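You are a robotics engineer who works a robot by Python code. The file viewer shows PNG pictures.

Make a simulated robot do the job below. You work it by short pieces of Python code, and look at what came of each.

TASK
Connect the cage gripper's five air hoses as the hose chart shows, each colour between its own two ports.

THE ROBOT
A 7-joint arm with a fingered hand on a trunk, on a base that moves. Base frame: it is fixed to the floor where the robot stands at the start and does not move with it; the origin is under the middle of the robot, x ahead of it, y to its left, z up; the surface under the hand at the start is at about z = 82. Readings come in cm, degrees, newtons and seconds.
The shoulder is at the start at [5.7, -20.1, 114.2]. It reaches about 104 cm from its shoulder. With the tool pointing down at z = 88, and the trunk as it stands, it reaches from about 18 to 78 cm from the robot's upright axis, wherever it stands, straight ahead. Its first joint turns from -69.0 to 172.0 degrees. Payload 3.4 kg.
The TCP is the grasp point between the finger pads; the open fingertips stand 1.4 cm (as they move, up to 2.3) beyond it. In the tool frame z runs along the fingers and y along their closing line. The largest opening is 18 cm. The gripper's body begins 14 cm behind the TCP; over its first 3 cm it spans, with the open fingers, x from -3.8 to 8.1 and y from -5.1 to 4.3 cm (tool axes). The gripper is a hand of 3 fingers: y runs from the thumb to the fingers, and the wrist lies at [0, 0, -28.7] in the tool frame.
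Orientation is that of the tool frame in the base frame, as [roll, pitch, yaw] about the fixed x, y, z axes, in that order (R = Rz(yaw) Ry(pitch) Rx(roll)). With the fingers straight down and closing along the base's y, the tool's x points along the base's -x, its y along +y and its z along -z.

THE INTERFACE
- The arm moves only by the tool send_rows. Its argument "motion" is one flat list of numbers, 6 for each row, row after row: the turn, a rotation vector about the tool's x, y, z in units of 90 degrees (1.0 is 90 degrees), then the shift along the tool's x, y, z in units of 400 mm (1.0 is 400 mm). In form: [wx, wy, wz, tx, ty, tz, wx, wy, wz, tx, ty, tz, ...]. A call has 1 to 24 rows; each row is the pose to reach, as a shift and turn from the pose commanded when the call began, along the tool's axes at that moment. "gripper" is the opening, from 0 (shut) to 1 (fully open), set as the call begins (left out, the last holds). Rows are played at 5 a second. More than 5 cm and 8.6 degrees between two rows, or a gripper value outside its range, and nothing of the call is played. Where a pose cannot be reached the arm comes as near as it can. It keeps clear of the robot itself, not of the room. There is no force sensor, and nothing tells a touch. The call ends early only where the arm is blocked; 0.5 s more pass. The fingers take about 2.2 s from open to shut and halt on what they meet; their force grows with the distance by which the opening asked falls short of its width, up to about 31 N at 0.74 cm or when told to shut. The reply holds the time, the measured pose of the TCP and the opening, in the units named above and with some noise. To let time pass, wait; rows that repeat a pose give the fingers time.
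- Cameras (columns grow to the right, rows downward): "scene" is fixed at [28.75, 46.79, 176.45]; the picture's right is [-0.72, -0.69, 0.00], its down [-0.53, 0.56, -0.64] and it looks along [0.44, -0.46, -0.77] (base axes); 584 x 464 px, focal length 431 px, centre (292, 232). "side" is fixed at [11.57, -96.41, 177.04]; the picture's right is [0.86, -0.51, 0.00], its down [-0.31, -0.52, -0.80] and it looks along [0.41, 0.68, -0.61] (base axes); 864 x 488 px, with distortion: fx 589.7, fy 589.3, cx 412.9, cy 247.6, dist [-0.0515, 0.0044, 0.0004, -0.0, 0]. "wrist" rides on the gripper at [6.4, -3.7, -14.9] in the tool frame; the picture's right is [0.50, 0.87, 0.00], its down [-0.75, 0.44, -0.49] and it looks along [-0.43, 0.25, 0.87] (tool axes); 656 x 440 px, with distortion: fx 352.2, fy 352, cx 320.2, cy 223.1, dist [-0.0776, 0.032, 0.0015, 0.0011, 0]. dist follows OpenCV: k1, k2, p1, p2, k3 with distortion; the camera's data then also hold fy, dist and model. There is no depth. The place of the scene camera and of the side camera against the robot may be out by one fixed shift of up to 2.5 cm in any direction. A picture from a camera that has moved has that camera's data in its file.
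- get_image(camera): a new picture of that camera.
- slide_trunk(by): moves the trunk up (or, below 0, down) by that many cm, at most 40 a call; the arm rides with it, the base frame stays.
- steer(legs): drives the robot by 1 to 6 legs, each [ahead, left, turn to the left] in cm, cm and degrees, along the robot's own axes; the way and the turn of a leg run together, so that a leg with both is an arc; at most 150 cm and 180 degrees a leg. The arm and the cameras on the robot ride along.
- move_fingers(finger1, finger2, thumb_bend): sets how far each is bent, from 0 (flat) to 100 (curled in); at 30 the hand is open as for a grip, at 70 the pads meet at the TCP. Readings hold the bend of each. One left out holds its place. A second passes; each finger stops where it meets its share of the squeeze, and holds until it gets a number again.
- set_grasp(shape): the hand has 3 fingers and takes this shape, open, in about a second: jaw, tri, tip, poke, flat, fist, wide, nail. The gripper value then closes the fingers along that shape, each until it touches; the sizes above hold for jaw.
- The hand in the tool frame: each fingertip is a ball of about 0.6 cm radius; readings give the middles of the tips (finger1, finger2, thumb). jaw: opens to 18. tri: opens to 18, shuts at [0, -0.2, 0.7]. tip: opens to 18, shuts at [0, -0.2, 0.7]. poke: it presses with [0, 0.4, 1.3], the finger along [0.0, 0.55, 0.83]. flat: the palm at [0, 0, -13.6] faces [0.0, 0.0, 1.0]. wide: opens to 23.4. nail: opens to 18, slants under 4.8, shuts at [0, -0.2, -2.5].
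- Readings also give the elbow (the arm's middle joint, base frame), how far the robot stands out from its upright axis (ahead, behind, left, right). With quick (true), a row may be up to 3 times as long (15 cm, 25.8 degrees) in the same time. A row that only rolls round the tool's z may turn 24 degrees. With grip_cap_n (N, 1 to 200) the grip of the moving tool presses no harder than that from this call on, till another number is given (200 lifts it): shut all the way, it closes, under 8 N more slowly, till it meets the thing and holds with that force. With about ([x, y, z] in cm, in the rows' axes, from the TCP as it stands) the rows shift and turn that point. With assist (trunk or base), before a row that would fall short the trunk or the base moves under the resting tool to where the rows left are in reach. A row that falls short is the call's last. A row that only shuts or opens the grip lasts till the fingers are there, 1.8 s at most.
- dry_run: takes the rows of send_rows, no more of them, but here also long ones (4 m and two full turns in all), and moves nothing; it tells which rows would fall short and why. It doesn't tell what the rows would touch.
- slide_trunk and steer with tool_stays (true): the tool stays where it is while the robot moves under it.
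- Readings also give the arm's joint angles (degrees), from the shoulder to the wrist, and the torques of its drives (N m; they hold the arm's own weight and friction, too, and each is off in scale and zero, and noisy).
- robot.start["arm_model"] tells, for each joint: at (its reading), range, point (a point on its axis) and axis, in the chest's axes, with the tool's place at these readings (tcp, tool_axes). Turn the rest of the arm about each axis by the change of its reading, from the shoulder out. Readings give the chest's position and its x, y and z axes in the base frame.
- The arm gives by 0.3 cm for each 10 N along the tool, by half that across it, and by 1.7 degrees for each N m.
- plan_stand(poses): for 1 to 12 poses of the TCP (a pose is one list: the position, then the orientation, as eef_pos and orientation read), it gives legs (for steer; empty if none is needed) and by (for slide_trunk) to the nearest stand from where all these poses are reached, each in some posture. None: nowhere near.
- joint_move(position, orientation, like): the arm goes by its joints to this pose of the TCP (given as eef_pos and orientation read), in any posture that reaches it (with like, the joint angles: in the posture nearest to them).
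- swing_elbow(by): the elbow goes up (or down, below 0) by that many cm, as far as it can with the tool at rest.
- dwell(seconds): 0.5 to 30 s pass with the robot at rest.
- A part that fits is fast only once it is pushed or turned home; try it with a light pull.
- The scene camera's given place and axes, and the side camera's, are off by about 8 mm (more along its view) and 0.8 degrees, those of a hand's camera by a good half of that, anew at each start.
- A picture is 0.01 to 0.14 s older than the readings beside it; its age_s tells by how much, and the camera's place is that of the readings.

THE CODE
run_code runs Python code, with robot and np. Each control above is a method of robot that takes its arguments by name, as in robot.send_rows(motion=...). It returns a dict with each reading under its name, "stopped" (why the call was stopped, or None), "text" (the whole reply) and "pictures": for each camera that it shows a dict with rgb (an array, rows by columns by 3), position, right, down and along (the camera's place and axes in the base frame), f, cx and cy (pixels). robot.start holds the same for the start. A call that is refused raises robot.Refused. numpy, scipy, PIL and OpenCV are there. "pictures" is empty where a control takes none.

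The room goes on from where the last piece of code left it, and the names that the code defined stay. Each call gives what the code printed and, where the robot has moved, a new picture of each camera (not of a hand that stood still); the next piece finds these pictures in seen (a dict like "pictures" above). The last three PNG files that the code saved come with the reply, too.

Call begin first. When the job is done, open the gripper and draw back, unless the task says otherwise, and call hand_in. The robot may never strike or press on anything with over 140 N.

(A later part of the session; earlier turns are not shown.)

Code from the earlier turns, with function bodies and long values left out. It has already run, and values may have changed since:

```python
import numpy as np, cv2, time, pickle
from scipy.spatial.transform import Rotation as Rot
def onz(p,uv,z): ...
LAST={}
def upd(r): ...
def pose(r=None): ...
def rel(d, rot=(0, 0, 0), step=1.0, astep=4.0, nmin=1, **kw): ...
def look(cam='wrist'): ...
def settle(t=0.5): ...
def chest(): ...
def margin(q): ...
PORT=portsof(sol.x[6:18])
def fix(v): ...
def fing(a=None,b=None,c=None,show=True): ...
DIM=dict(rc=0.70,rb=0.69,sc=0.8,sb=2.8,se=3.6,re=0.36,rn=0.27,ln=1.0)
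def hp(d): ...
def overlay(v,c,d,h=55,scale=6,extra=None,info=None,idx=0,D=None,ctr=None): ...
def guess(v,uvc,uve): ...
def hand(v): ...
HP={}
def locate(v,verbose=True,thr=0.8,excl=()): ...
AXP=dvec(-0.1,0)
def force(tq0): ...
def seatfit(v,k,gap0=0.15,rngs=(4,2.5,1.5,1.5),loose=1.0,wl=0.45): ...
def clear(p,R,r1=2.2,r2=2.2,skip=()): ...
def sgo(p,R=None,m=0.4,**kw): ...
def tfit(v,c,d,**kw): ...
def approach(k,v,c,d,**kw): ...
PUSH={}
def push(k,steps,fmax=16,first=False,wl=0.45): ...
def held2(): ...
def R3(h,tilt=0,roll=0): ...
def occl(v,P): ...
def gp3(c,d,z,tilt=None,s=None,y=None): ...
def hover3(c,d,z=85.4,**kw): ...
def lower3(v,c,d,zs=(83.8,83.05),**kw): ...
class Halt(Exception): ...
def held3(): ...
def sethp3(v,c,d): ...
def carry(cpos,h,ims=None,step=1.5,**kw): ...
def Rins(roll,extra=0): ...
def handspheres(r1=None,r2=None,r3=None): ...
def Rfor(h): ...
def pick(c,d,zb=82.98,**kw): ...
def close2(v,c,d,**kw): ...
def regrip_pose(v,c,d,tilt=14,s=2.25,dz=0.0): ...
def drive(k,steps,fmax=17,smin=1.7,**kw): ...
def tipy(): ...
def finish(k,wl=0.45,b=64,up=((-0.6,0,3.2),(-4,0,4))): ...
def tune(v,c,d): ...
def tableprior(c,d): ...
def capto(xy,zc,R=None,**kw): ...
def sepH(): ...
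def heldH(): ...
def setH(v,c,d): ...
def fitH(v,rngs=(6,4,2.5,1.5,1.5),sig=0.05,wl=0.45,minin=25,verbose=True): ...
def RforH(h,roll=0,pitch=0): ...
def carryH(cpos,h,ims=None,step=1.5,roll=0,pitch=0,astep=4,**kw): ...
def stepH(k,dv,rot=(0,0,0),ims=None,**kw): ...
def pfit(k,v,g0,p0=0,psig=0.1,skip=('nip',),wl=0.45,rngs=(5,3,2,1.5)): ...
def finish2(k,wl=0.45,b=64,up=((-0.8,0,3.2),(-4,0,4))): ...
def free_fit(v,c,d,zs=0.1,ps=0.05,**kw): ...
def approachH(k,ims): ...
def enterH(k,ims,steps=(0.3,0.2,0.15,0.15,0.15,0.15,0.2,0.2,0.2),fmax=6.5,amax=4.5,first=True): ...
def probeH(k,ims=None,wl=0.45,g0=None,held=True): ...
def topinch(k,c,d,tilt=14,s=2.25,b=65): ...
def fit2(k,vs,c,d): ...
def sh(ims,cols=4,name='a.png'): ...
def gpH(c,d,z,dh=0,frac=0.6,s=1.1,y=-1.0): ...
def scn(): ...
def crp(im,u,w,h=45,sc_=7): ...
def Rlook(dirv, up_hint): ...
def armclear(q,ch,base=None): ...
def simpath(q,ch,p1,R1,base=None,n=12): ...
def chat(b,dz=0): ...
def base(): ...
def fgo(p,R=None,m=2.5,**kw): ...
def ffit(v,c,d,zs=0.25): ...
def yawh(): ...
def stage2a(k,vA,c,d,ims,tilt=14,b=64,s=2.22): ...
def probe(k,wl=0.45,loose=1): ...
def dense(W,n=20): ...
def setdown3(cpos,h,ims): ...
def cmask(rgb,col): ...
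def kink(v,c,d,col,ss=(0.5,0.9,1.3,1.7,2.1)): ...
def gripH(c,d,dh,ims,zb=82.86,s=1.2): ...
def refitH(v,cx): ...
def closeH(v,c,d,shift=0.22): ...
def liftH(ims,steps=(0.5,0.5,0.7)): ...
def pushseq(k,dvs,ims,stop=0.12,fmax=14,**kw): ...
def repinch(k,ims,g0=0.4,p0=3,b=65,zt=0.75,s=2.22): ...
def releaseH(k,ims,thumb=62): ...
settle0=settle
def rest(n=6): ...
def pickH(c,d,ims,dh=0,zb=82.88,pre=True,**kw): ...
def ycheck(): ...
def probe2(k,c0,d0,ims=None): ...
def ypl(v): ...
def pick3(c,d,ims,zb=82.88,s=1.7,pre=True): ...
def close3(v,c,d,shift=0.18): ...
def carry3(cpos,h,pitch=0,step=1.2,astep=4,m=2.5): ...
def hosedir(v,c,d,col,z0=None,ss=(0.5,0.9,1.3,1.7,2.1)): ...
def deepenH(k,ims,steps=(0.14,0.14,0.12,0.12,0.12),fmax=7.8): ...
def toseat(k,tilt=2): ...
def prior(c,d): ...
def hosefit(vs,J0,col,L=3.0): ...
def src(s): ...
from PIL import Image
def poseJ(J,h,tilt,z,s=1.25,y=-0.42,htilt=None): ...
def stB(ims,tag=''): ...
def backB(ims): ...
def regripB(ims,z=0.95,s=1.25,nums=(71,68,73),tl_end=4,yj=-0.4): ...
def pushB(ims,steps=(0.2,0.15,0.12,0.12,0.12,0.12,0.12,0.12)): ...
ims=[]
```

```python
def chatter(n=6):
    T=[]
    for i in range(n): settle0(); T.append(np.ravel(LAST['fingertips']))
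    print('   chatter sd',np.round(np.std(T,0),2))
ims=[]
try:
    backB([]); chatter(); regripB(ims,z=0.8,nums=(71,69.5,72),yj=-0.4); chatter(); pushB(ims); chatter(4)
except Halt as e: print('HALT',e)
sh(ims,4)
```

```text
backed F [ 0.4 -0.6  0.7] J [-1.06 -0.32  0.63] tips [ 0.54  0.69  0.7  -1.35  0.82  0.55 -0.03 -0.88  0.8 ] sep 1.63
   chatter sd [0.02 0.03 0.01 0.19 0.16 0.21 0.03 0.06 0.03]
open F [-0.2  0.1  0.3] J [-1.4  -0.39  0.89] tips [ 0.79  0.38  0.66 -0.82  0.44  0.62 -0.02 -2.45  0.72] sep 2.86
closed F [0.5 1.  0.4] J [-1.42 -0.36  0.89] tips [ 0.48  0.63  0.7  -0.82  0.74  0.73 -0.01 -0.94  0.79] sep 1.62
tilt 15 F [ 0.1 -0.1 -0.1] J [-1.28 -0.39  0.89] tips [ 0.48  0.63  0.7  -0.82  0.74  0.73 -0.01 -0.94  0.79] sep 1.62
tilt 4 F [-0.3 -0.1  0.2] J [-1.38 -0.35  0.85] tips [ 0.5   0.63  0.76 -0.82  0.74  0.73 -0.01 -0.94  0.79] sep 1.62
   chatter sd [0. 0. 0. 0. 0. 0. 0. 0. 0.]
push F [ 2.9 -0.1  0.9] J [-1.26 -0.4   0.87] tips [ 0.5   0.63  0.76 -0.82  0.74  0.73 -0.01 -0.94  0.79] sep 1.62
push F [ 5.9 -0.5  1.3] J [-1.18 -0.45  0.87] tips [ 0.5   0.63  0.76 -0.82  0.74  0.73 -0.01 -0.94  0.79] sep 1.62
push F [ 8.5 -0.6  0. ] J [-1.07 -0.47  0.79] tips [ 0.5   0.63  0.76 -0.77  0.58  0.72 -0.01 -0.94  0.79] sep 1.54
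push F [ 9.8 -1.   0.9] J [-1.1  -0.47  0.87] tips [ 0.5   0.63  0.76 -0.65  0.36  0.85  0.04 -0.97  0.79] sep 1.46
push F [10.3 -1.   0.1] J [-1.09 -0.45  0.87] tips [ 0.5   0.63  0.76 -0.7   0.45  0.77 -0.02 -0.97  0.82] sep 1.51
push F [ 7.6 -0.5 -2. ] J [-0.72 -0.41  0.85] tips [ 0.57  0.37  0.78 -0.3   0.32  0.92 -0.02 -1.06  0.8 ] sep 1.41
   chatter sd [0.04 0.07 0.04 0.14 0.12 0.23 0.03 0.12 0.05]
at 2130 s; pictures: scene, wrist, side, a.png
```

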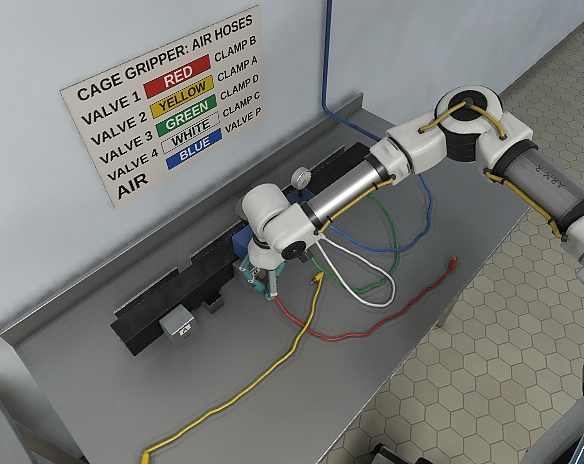

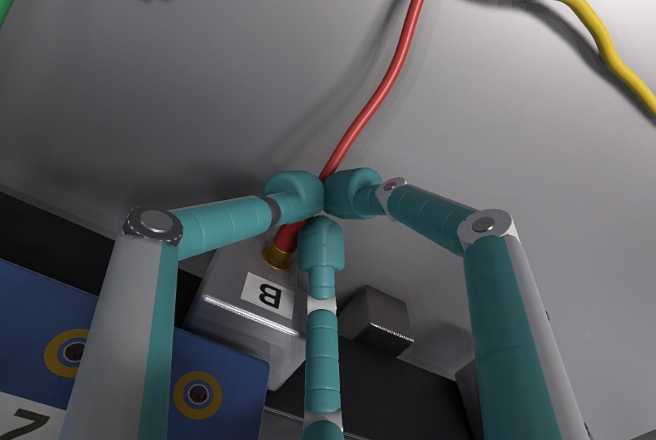

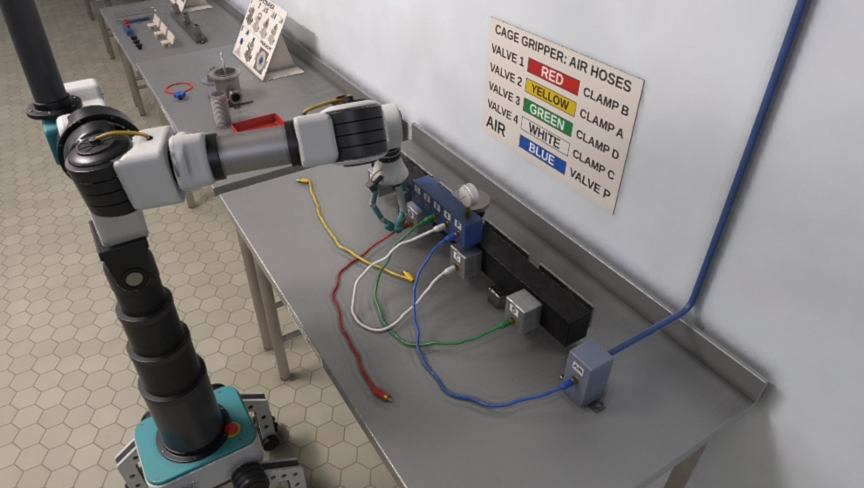

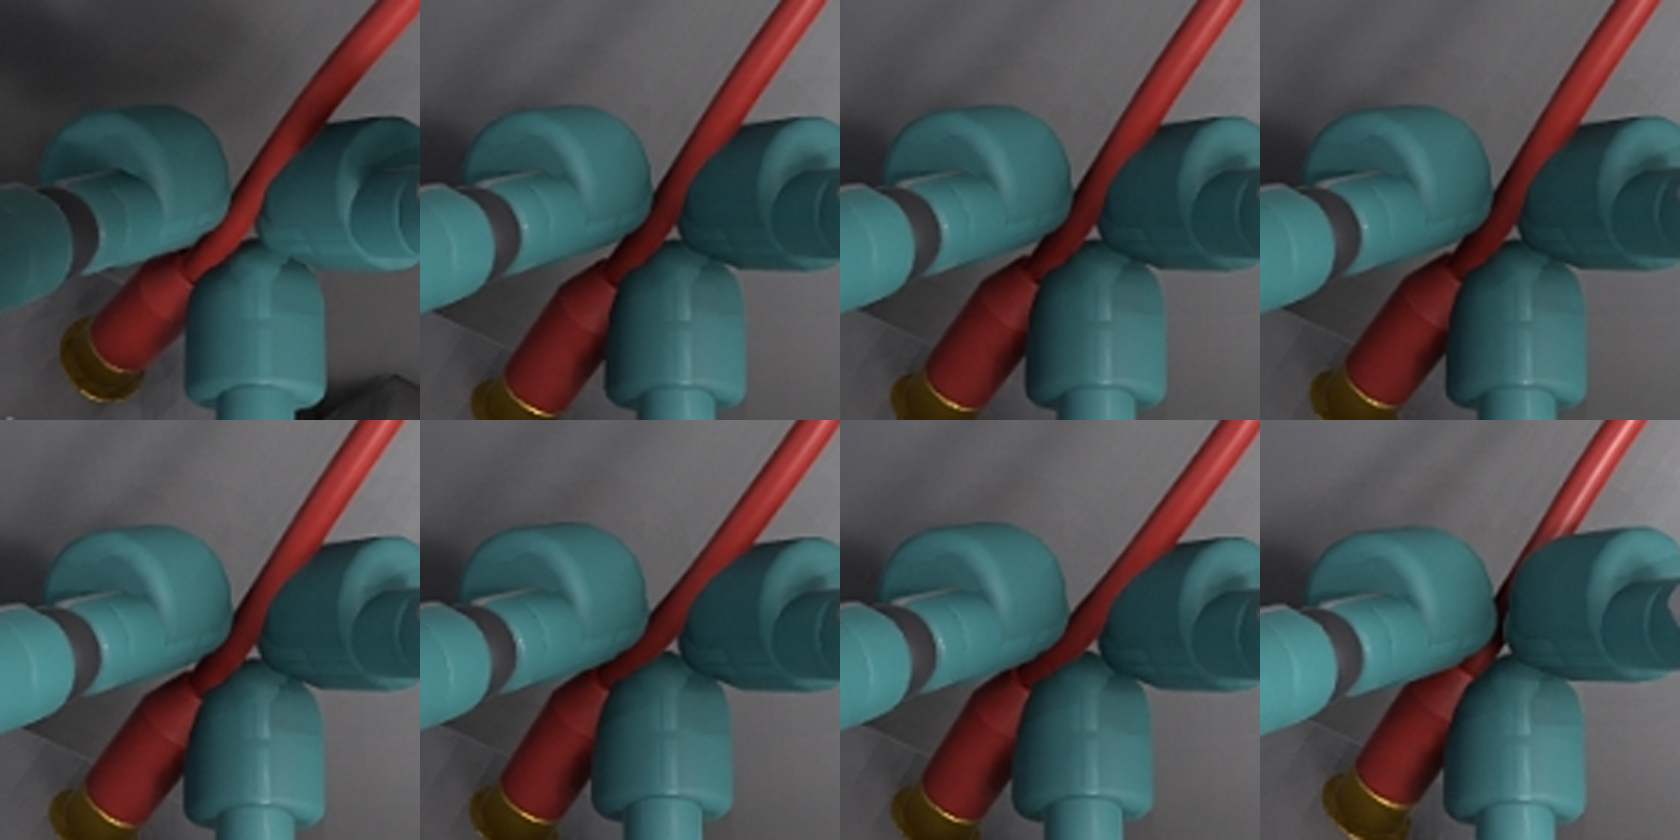

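```python
ims=[]
try:
    backB([]); fing(69,69,66,show=False); fing(68,68,61,show=False); settle()
    rel([-0.5,0.2,0.8],step=0.4); rel([-2.0,0,3.0],step=1.0); rest()
    v=locate(fix(look())); c,d=seatfit(v,'B',0.03)
    sgo([59,8,100],R3(0,0),step=2); rest(); vA=fix(look())
    Image.fromarray(cv2.resize(vA['rgb'],None,fx=2,fy=2,interpolation=cv2.INTER_CUBIC)).save('a.png')
except Halt as e: print('HALT',e)
```

```text
backed F [ 1.1 -1.2 -1.7] J [-0.68 -0.46  0.94] tips [ 0.54  0.39  0.69 -0.53  0.32  1.05 -0.01 -0.55  0.79] sep 0.91
locate ['1'] [ 0.036 -0.092  0.038 -0.022 -0.026 -0.036] res [-0.03  0.  ]
  seat B gap 0.18 off [-0.009 -0.02 ] hp [1.506 0.783] inl 40 40
at 2140 s; pictures: scene, wrist, side, a.png
```

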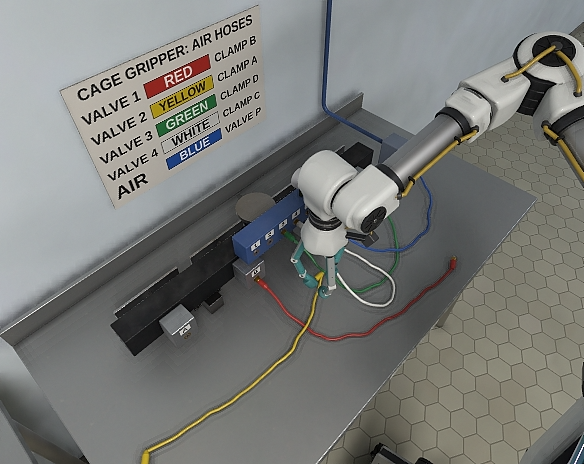

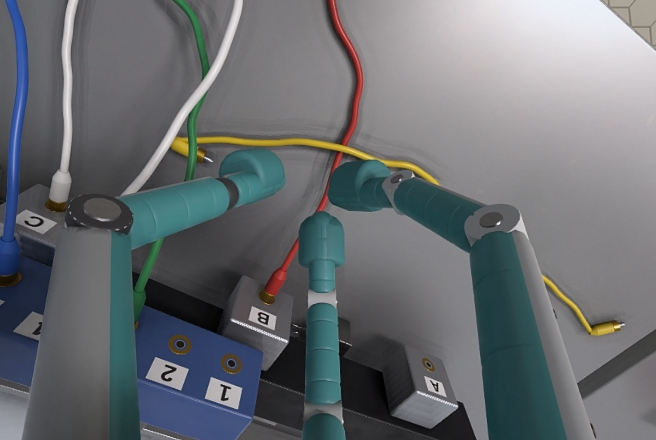

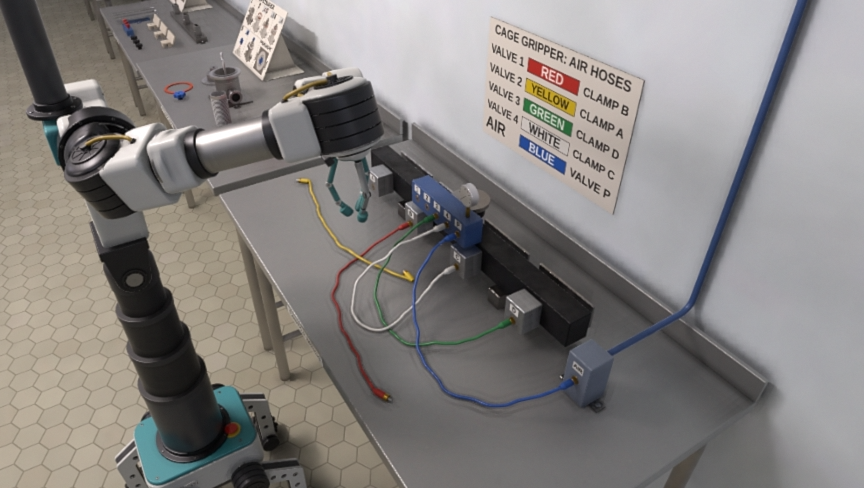

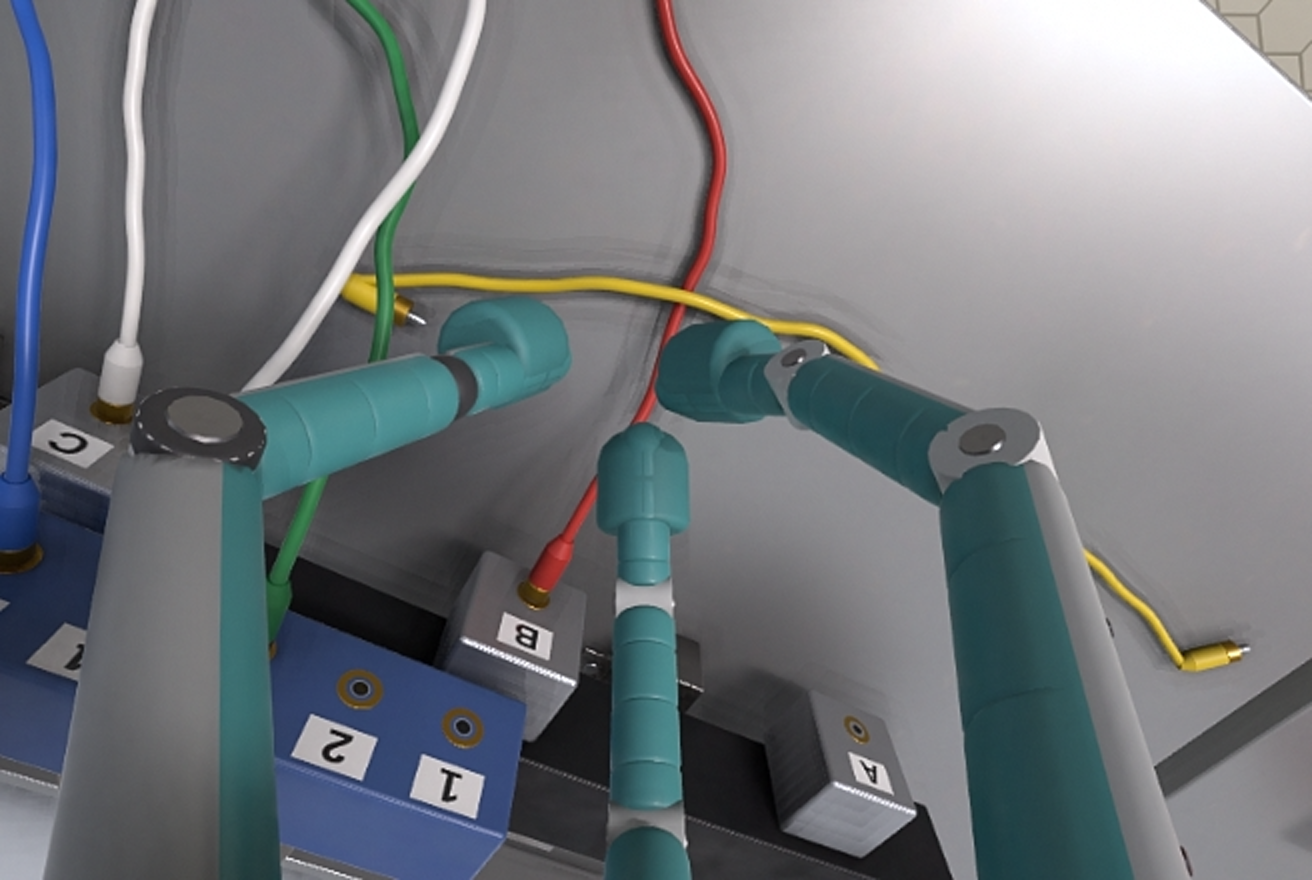

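```python
DIM.update(rb=0.685,re=0.39)
c2,d2=guess(vA,(619,326),(592,332)); print(c2,hp(d2))
c1,d1=guess(vA,(204,156),(170,142)); print(c1,hp(d1))
for uv in [(200,140),(240,141),(300,142),(342,148),(385,163),(437,183),(545,277),(570,302),(588,330)]: print(uv,np.round(onz(vA,uv,82.35),1))
print('red',[np.round(onz(vA,uv,82.35),1)[:2] for uv in [(335,160),(347,138),(360,80),(333,5)]])
print('edge',[np.round(onz(vA,uv,82.0),1)[:2] for uv in [(580,385),(655,335),(600,2),(655,50)]])
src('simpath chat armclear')
```

```text
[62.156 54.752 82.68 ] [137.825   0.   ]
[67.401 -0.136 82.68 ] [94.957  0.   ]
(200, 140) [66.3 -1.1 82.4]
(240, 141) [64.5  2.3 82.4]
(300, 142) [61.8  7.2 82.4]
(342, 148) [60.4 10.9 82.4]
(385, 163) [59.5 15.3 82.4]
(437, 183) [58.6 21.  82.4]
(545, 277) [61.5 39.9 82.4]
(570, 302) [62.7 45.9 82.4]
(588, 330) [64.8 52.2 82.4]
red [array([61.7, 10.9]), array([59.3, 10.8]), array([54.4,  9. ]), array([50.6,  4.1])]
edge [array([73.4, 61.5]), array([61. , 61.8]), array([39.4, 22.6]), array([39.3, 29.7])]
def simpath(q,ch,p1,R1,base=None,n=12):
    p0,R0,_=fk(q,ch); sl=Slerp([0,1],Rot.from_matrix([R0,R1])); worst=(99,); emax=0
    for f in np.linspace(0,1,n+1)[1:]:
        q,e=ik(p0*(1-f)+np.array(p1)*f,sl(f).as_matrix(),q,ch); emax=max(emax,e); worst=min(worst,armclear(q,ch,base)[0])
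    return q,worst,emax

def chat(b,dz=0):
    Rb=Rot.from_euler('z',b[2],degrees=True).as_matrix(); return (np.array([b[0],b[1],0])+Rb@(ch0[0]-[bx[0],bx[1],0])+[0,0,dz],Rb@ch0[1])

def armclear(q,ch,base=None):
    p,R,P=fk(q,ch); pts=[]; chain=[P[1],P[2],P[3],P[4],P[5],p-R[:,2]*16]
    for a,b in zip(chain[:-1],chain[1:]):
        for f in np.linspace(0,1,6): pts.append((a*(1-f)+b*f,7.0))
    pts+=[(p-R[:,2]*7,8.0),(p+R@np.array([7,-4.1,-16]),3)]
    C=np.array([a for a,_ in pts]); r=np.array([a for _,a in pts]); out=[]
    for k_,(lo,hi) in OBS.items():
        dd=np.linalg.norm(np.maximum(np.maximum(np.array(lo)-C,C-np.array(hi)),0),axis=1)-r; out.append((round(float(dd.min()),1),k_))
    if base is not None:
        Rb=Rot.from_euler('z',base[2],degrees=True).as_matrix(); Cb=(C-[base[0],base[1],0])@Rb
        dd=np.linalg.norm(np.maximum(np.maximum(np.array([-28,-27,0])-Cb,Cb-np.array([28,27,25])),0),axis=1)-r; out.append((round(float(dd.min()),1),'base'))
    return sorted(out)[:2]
at 2140 s; pictures: none, as the robot has not moved
```

```python
q0=np.array(LAST['joint angles']); ch=chest(); b0=base(); print(q0,b0,ch[0])
print([j['range'] for j in robot.start['arm_model']['joints']] if isinstance(robot.start['arm_model'],dict) and 'joints' in robot.start['arm_model'] else robot.start['arm_model'])
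def chshift(dx,dy,dz=0): return (ch[0]+[dx,dy,dz],ch[1])
for dx,dy in [(0,0),(0,15),(-5,20),(0,30),(-8,30),(0,40)]:
    c_=chshift(dx,dy); q=q0.copy(); bb=b0+[dx,dy,0]; print('base',bb)
    for p,R in [([60,50,97],R3(60)),([63,53.5,90],R3(138)),([63,53.5,83.5],R3(138)),([62,55,92],R3(85,10)),([60,57,110],R3(88,35)),([58,57,128],R3(90,50))]:
        q,w,e=simpath(q,c_,np.array(p,float),R,bb); print('   ',p,np.round(q),w,'%.3f'%e,'margin',np.round(margin(q),0))
```

```text
[ 111.5   36.4 -113.8  122.    98.2  -72.4   -8.9] [ 9.78 16.94  0.4 ] [ 10.9   16.36 129.05]
{'at': [8.79, 146.91, 18.89, 104.71, -30.65, 89.09, 113.75], 'range': [[-66.0, 170.0], [-23.0, 147.0], [-147.0, 147.0], [2.0, 144.0], [-164.0, 164.0], [-115.0, 115.0], [-172.0, 172.0]], 'point': [[1.74, -12.12, 0.09], [1.73, -19.62, 0.12], [0.23, -25.88, 9.7], [-0.36, -39.61, 33.08], [10.33, -36.52, 37.05], [29.69, -20.76, 39.05], [30.4, -20.8, 33.6]], 'axis': [[-0.0005, -1.0, 0.0042], [-0.9879, -0.0001, -0.1549], [-0.1301, -0.5424, 0.83], [-0.3994, 0.7949, 0.4568], [0.9108, 0.4009, 0.0988], [-0.3969, 0.916, -0.0578], [0.1281, -0.007, -0.9917]], 'slides': [False, False, False, False, False, False, False], 'tcp': [33.37, -20.96, 10.57], 'tool_axes': [[-0.9918, 0.0018, -0.1281], [0.0027, 1.0, -0.0067], [0.1281, -0.007, -0.9917]]}
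base [ 9.78 16.94  0.4 ]
    [60, 50, 97] [ 87. -23. -91.  62.  86. -88. -65.] (14.0, 'top') 0.514 margin [ 83.   0.  56.  60.  78.  27. 107.]
    [63, 53.5, 90] [  79.  -23.  -93.   58.   79.  -80. -146.] (7.2, 'top') 3.888 margin [91.  0. 54. 56. 85. 35. 26.]
    [63, 53.5, 83.5] [  72.  -23.  -95.   55.   73.  -76. -147.] (0.9, 'top') 4.438 margin [98.  0. 52. 53. 91. 39. 25.]
    [62, 55, 92] [ 81. -23. -92.  58.  81. -75. -93.] (1.6, 'top') 1.158 margin [89.  0. 55. 56. 83. 40. 79.]
    [60, 57, 110] [ 86.  -8. -78.  84.  81. -67. -87.] (10.4, 'top') 0.000 margin [84. 15. 69. 60. 83. 48. 85.]
    [58, 57, 128] [ 91.  -4. -64.  90.  87. -66. -85.] (27.1, 'top') 0.000 margin [79. 19. 83. 54. 77. 49. 87.]
base [ 9.78 31.94  0.4 ]
    [60, 50, 97] [ 101.   -1. -105.   92.   99.  -75.  -59.] (14.0, 'top') 0.000 margin [ 69.  22.  42.  52.  65.  40. 113.]
    [63, 53.5, 90] [  91.   -8. -106.   78.   94.  -74. -143.] (7.0, 'top') 0.000 margin [79. 15. 41. 66. 70. 41. 29.]
    [63, 53.5, 83.5] [  86.  -10. -110.   73.   90.  -70. -144.] (0.5, 'top') 0.000 margin [84. 13. 37. 71. 74. 45. 28.]
    [62, 55, 92] [  92.   -1. -104.   88.   91.  -66.  -86.] (1.2, 'top') 0.000 margin [78. 22. 43. 56. 73. 49. 86.]
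    [60, 57, 110] [ 97.  15. -90. 107.  93. -55. -86.] (10.3, 'top') 0.000 margin [73. 38. 57. 37. 71. 60. 86.]
    [58, 57, 128] [102.  22. -75. 109. 105. -54. -89.] (27.1, 'top') 0.000 margin [68. 45. 72. 35. 59. 61. 83.]
base [ 4.78 36.94  0.4 ]
    [60, 50, 97] [ 100.    4. -106.   89.  100.  -75.  -67.] (14.0, 'top') 0.000 margin [ 70.  27.  41.  55.  64.  40. 105.]
    [63, 53.5, 90] [  91.   -3. -106.   74.   94.  -74. -151.] (7.0, 'top') 0.000 margin [79. 20. 41. 70. 70. 41. 21.]
    [63, 53.5, 83.5] [  85.   -5. -110.   70.   91.  -70. -152.] (0.5, 'top') 0.000 margin [85. 18. 37. 68. 73. 45. 20.]
    [62, 55, 92] [  92.    4. -104.   85.   93.  -66.  -95.] (1.2, 'top') 0.000 margin [78. 27. 43. 59. 71. 49. 77.]
    [60, 57, 110] [ 97.  20. -89. 102. 100. -57. -97.] (10.3, 'top') 0.000 margin [73. 43. 58. 42. 64. 58. 75.]
    [58, 57, 128] [ 101.   26.  -75.  103.  112.  -57. -100.] (27.1, 'top') 0.000 margin [69. 49. 72. 41. 52. 58. 72.]
base [ 9.78 46.94  0.4 ]
    [60, 50, 97] [ 104.   20. -110.  111.   96.  -72.  -62.] (14.0, 'top') 0.000 margin [ 66.  43.  37.  33.  68.  43. 110.]
    [63, 53.5, 90] [  96.   13. -111.  100.   91.  -69. -142.] (7.0, 'top') 0.000 margin [74. 36. 36. 44. 73. 46. 30.]
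    [63, 53.5, 83.5] [  90.   11. -115.   96.   86.  -65. -142.] (0.5, 'top') 0.000 margin [80. 34. 32. 48. 78. 50. 30.]
    [62, 55, 92] [  95.   20. -108.  107.   88.  -63.  -88.] (1.2, 'top') 0.000 margin [75. 43. 39. 37. 76. 52. 84.]
    [60, 57, 110] [100.  37. -92. 119. 101. -54. -96.] (10.3, 'top') 0.000 margin [70. 60. 55. 25. 63. 61. 76.]
    [58, 57, 128] [ 105.   43.  -76.  117.  120.  -56. -103.] (27.1, 'top') 0.000 margin [65. 66. 71. 27. 44. 59. 69.]
base [ 1.78 46.94  0.4 ]
    [60, 50, 97] [ 101.   16. -108.   95.   99.  -74.  -74.] (14.0, 'top') 0.000 margin [69. 39. 39. 49. 65. 41. 98.]
    [63, 53.5, 90] [  92.    9. -108.   81.   94.  -73. -156.] (7.0, 'top') 0.000 margin [78. 32. 39. 63. 70. 42. 16.]
    [63, 53.5, 83.5] [  87.    7. -111.   77.   91.  -68. -157.] (0.5, 'top') 0.000 margin [83. 30. 36. 67. 73. 47. 15.]
    [62, 55, 92] [  93.   15. -106.   90.   94.  -65. -102.] (1.2, 'top') 0.000 margin [77. 38. 41. 54. 70. 50. 70.]
    [60, 57, 110] [  97.   31.  -90.  103.  107.  -59. -109.] (10.3, 'top') 0.000 margin [73. 54. 57. 41. 57. 56. 63.]
    [58, 57, 128] [ 102.   36.  -76.  101.  122.  -62. -113.] (27.1, 'top') 0.000 margin [68. 59. 71. 43. 42. 53. 59.]
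base [ 9.78 56.94  0.4 ]
    [60, 50, 97] [ 106.   34. -113.  119.   95.  -71.  -68.] (14.0, 'top') 0.000 margin [ 64.  57.  34.  25.  69.  44. 104.]
    [63, 53.5, 90] [  98.   26. -115.  109.   89.  -68. -146.] (7.0, 'top') 0.000 margin [72. 49. 32. 35. 75. 47. 26.]
    [63, 53.5, 83.5] [  93.   24. -118.  105.   84.  -63. -146.] (0.5, 'top') 0.000 margin [77. 47. 29. 39. 80. 52. 26.]
    [62, 55, 92] [  97.   33. -111.  114.   88.  -62.  -94.] (1.2, 'top') 0.000 margin [73. 56. 36. 30. 76. 53. 78.]
    [60, 57, 110] [ 103.   50.  -95.  123.  110.  -56. -109.] (10.3, 'top') 0.000 margin [67. 73. 52. 21. 54. 59. 63.]
    [58, 57, 128] [ 109.   55.  -80.  118.  132.  -61. -116.] (27.1, 'top') 0.000 margin [61. 78. 67. 26. 32. 54. 56.]
at 2140 s; pictures: none, as the robot has not moved
```

```python
ims=[]
try:
    upd(robot.steer(legs=[[0,20,0]])); print(base(),pose()[0],LAST['stopped'])
    fing(69,69,60,show=False)
    if not fgo([60,48,97],R3(65),step=3,astep=7): raise Halt('m')
    p,R=gp3(c2,d2,89.5,tilt=0,s=1.7,y=-1.2)
    if not fgo(p,R,step=2,astep=7): raise Halt('m')
    rest(); v=fix(look()); ims.append(overlay(v,c2,d2,90,4))
    c,d=tfit(v,c2,d2,rngs=(12,8,5,3,2,1.5)); ims.append(overlay(v,c,d,90,4))
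except Halt as e: print('HALT',e)
sh(ims,2)
```

```text
[ 9.91 37.2   0.4 ] [59.05 27.13 99.82] None
sim [ 102.    9. -107.  102.   98.  -73.  -64.] (14.0, 'top') 0.000
   at [60.1 48.2 97. ] [101.8, 9.0, -106.4, 102.3, 97.7, -73.7, -63.8] [50.78, 13.45, 135.5] [(14.2, 'top'), (38.1, 'wall')]
sim [  93.    1. -108.   89.   93.  -72. -140.] (7.2, 'top') 0.000
   at [62.6 52.6 90.4] [92.0, 1.0, -107.1, 88.8, 91.5, -73.1, -140.4] [51.25, 19.25, 129.38] [(7.4, 'top'), (32.8, 'wall')]
table plug [61.551 54.697 82.683] [137.191   0.236] inl 38 45
at 2149 s; pictures: scene, wrist, side, a.png
```

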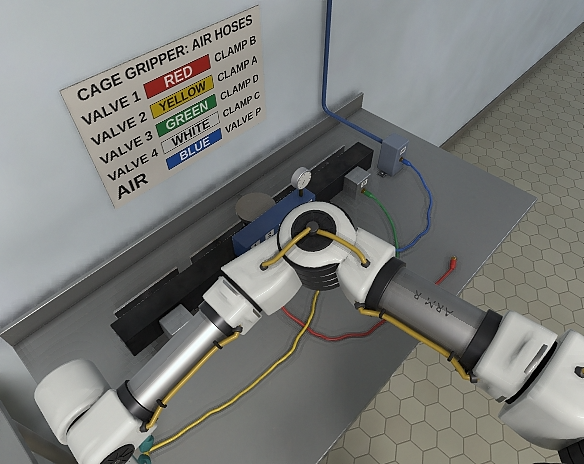

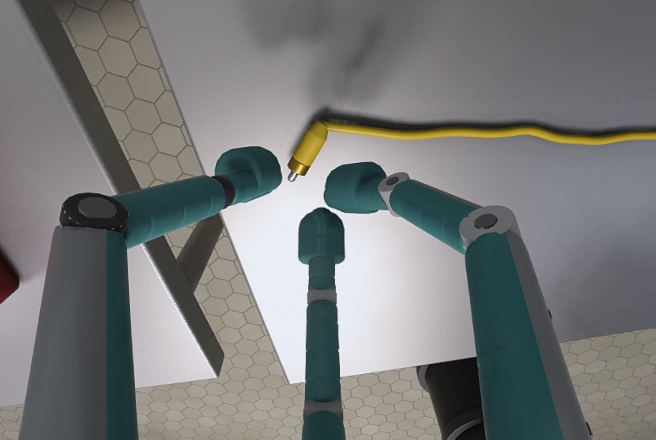

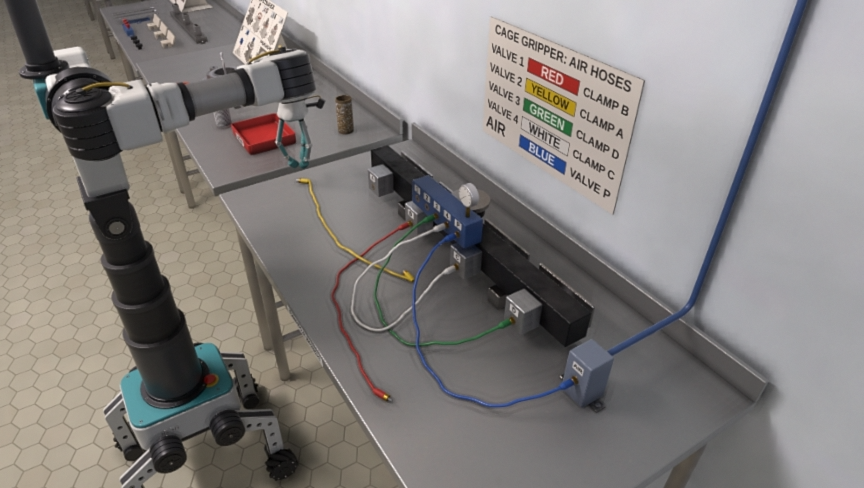

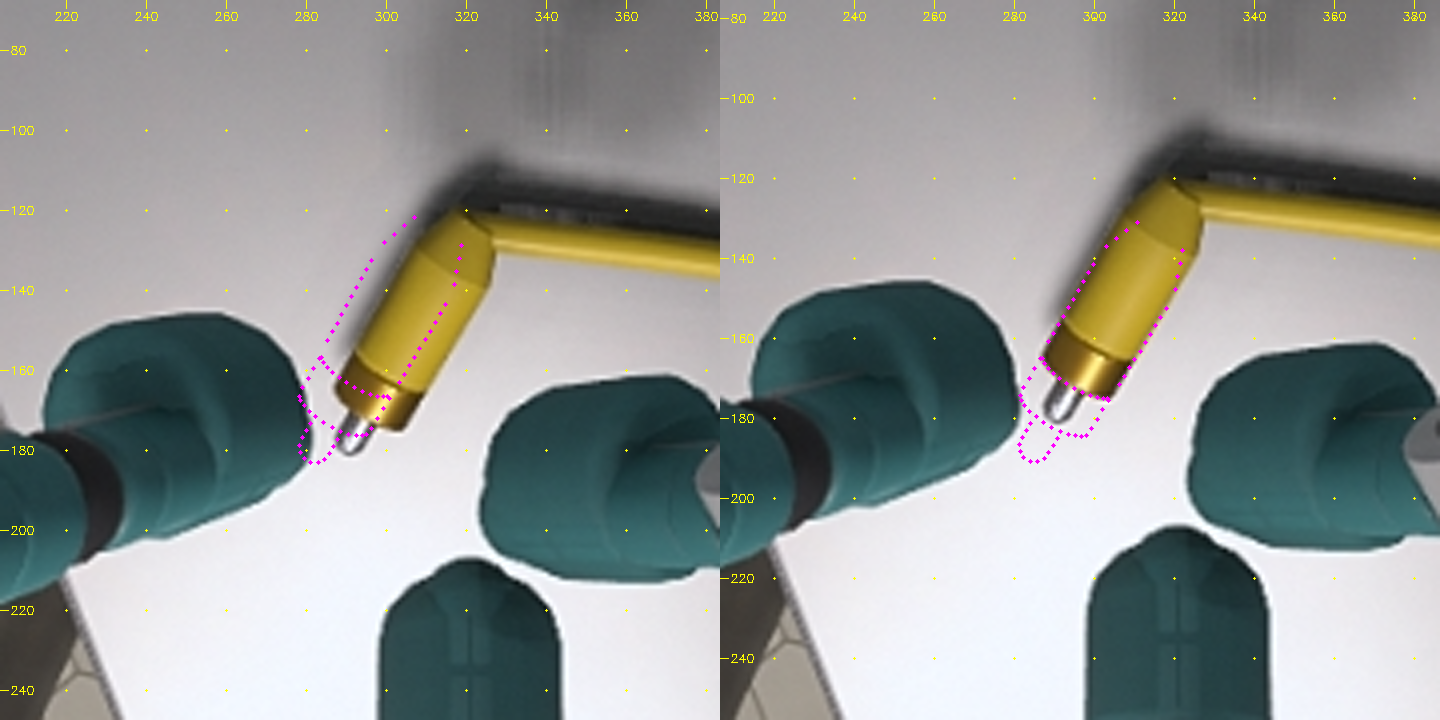

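```python
ims=[]
try:
    c,d=guess(v,(296,169),(321,124)); c,d=tfit(v,c,d,rngs=(4,2.5,1.5,1.5)); ims.append(overlay(v,c,d,70,4))
    v,c,d=pick3(c,d,ims,zb=82.86,pre=False)
except Halt as e: print('HALT',e)
sh(ims,3)
```

```text
table plug [62.106 54.156 82.656] [137.903   0.227] inl 59 60
clear [(11.82, 'beam', 49), (15.63, 'clampA', 49), (26.99, 'wall', 49)]
table plug [62.109 54.123 82.64 ] [138.124  -0.035] inl 51 55
table plug [62.095 54.212 82.682] [137.986  -0.095] inl 55 60
  in tool (array([-1.71 , -1.211,  1.983]), array([-1.   ,  0.   ,  0.001])) tcp [62.556 52.171 84.667] [22.53, -0.4, 8.79, 0.04] [[0.85, 0.44, 0.78], [-0.81, 0.39, 0.85], [-0.02, -2.8, 0.77]]
table plug [62.136 54.162 82.72 ] [137.933  -0.111] inl 55 58
  in tool (array([-1.653, -1.276,  0.89 ]), array([-1.   , -0.   ,  0.002])) tcp [62.51  52.109 83.613] [22.47, -1.19, 8.92, -0.25] [[0.85, 0.44, 0.78], [-0.81, 0.39, 0.85], [-0.02, -2.8, 0.77]]
at 2154 s; pictures: scene, wrist, side, a.png
```

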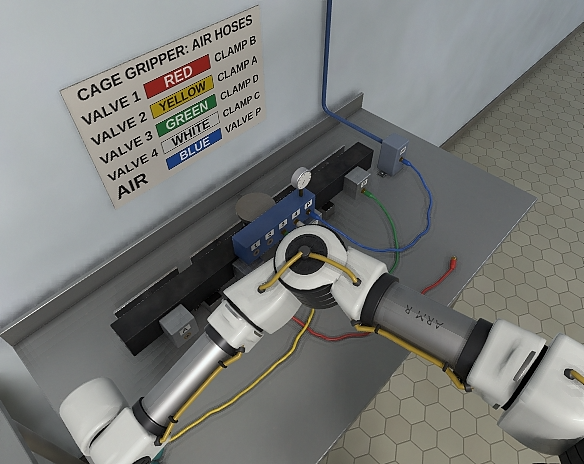

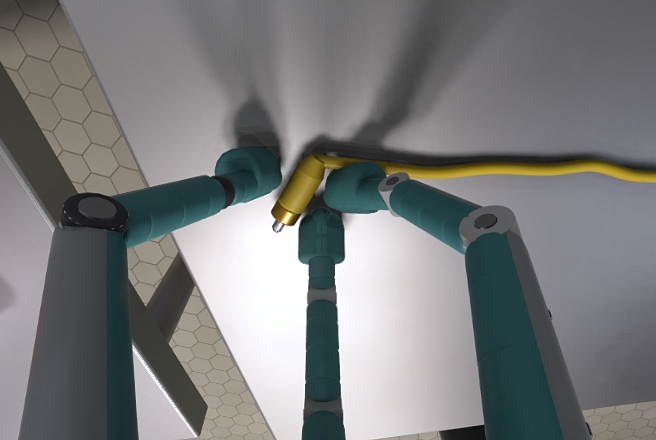

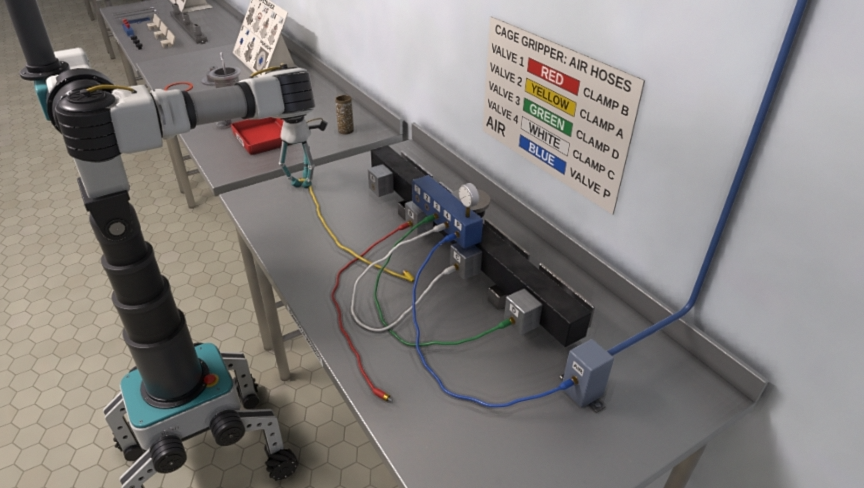

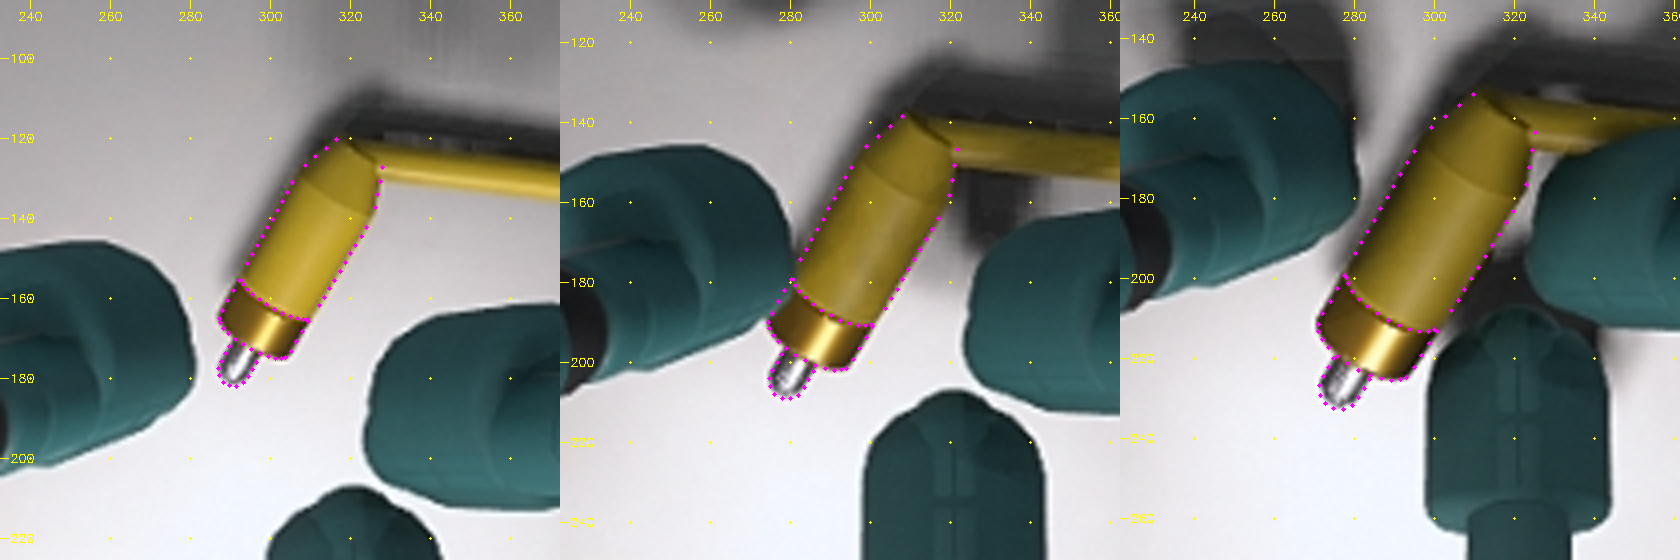

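```python
ims=[]
try:
    v,c,d=close3(v,c,d); ims.append(overlay(v,c,d,70,4))
    HP.update(c=np.array([-1.6,-0.78,1.0]),d=np.array([-1.,0,0]))
    rel([0,0,1.5],step=0.5); settle(); print(sepH())
    carry3([65.0,56.3,85.5],85,0,step=1.0,astep=5,m=0.3)
    carry3([64,57,96],80,15,step=1.5,m=0.3)
except Halt as e: print('HALT',e)
sh(ims,3)
```

```text
(71, 71, 70) [[0.44, 0.47, 0.59], [-0.36, 0.34, 0.58], [0.03, -1.6, 0.92]] [70.0, 70.0, 68.0] None
sep 2.07
table plug [61.792 53.808 82.666] [136.657  -0.257] inl 25 31
  grip in tool [-1.718 -0.713  1.014] [-1.    -0.023  0.002] joint [ 1.882 -0.632  1.006]
1.93
sim [  88.   -3. -108.   80.   90.  -72.  -91.] (2.4, 'top') 0.000
   at [64.2 54.9 86.4] [87.3, -3.4, -107.8, 79.7, 89.5, -72.0, -91.1] [50.38, 22.34, 126.22] [(3.6, 'top'), (33.9, 'wall')]
   sep 1.93 [[0.53, 0.45, 0.6], [-0.54, 0.43, 0.68], [-0.04, -1.49, 0.93]] [64.2 54.9 86.4]
sim [  93.   10. -100.   99.   88.  -65.  -80.] (4.5, 'top') 0.000
   at [62.8 55.2 96.6] [94.5, 9.9, -100.8, 99.5, 88.9, -64.9, -79.6] [51.0, 13.28, 131.21] [(13.5, 'top'), (35.7, 'wall')]
   sep 1.93 [[0.53, 0.45, 0.6], [-0.54, 0.43, 0.68], [-0.04, -1.49, 0.93]] [62.8 55.3 96.6]
at 2166 s; pictures: scene, wrist, side, a.png
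```

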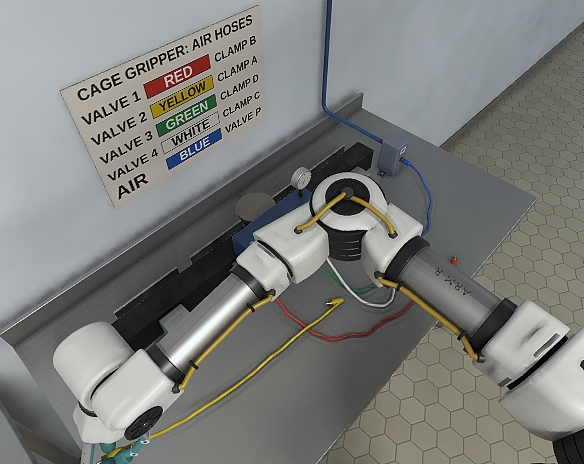

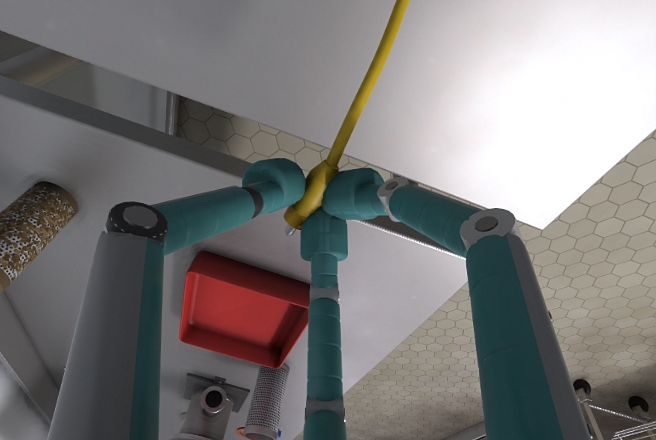

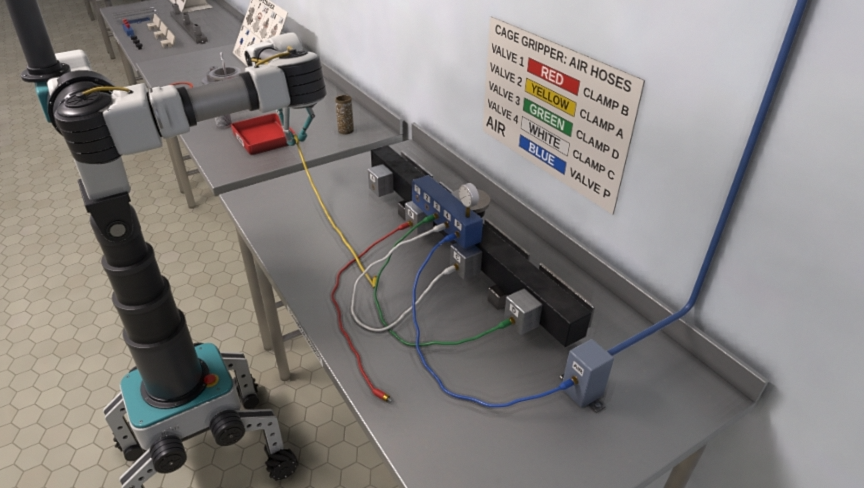

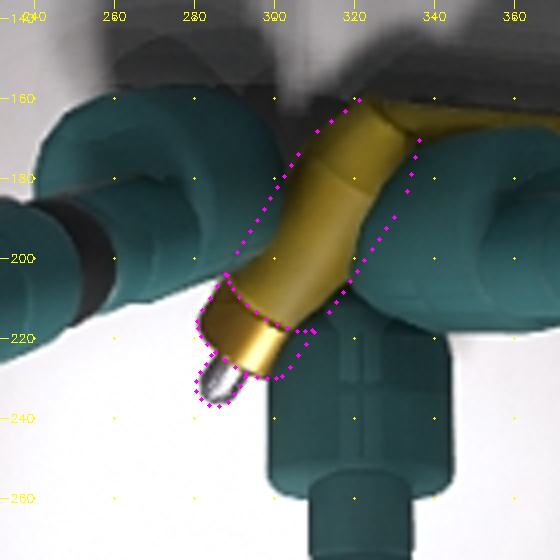

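```python
def two(ims,box_sc=(220,230,440,380),box_sd=(280,170,480,330)):
    a=look('scene')['rgb']; b=look('side')['rgb']
    x0,y0,x1,y1=box_sc; A_=cv2.resize(np.ascontiguousarray(a[y0:y1,x0:x1]),(660,450),interpolation=cv2.INTER_CUBIC)
    x0,y0,x1,y1=box_sd; B_=cv2.resize(np.ascontiguousarray(b[y0:y1,x0:x1]),(562,450),interpolation=cv2.INTER_CUBIC)
    ims.append(np.hstack([A_,B_]))
ims=[]
try:
    carry3([65,57,105],80,28,step=1.5); two(ims)
    carry3([65,57,113],80,38,step=1.5); two(ims)
except Halt as e: print('HALT',e)
sh(ims,1)
```

```text
sim [ 96.  20. -94. 107.  90. -59. -82.] (14.1, 'top') 0.000
   at [ 63.9  55.4 105.2] [97.8, 19.4, -93.9, 107.1, 91.0, -58.7, -80.8] [49.73, 7.28, 131.83] [(21.5, 'top'), (35.0, 'wall')]
   sep 1.93 [[0.53, 0.45, 0.6], [-0.54, 0.43, 0.68], [-0.04, -1.49, 0.93]] [ 63.9  55.4 105.2]
sim [ 99.  26. -88. 111.  94. -55. -83.] (22.0, 'top') 0.000
   at [ 64.   55.1 112.8] [99.0, 25.3, -87.8, 111.0, 94.0, -55.0, -82.6] [48.61, 3.26, 132.96] [(28.4, 'top'), (35.1, 'wall')]
   sep 1.93 [[0.53, 0.45, 0.6], [-0.54, 0.43, 0.68], [-0.04, -1.49, 0.93]] [ 64.   55.1 112.8]
at 2171 s; pictures: scene, wrist, side, a.png
```

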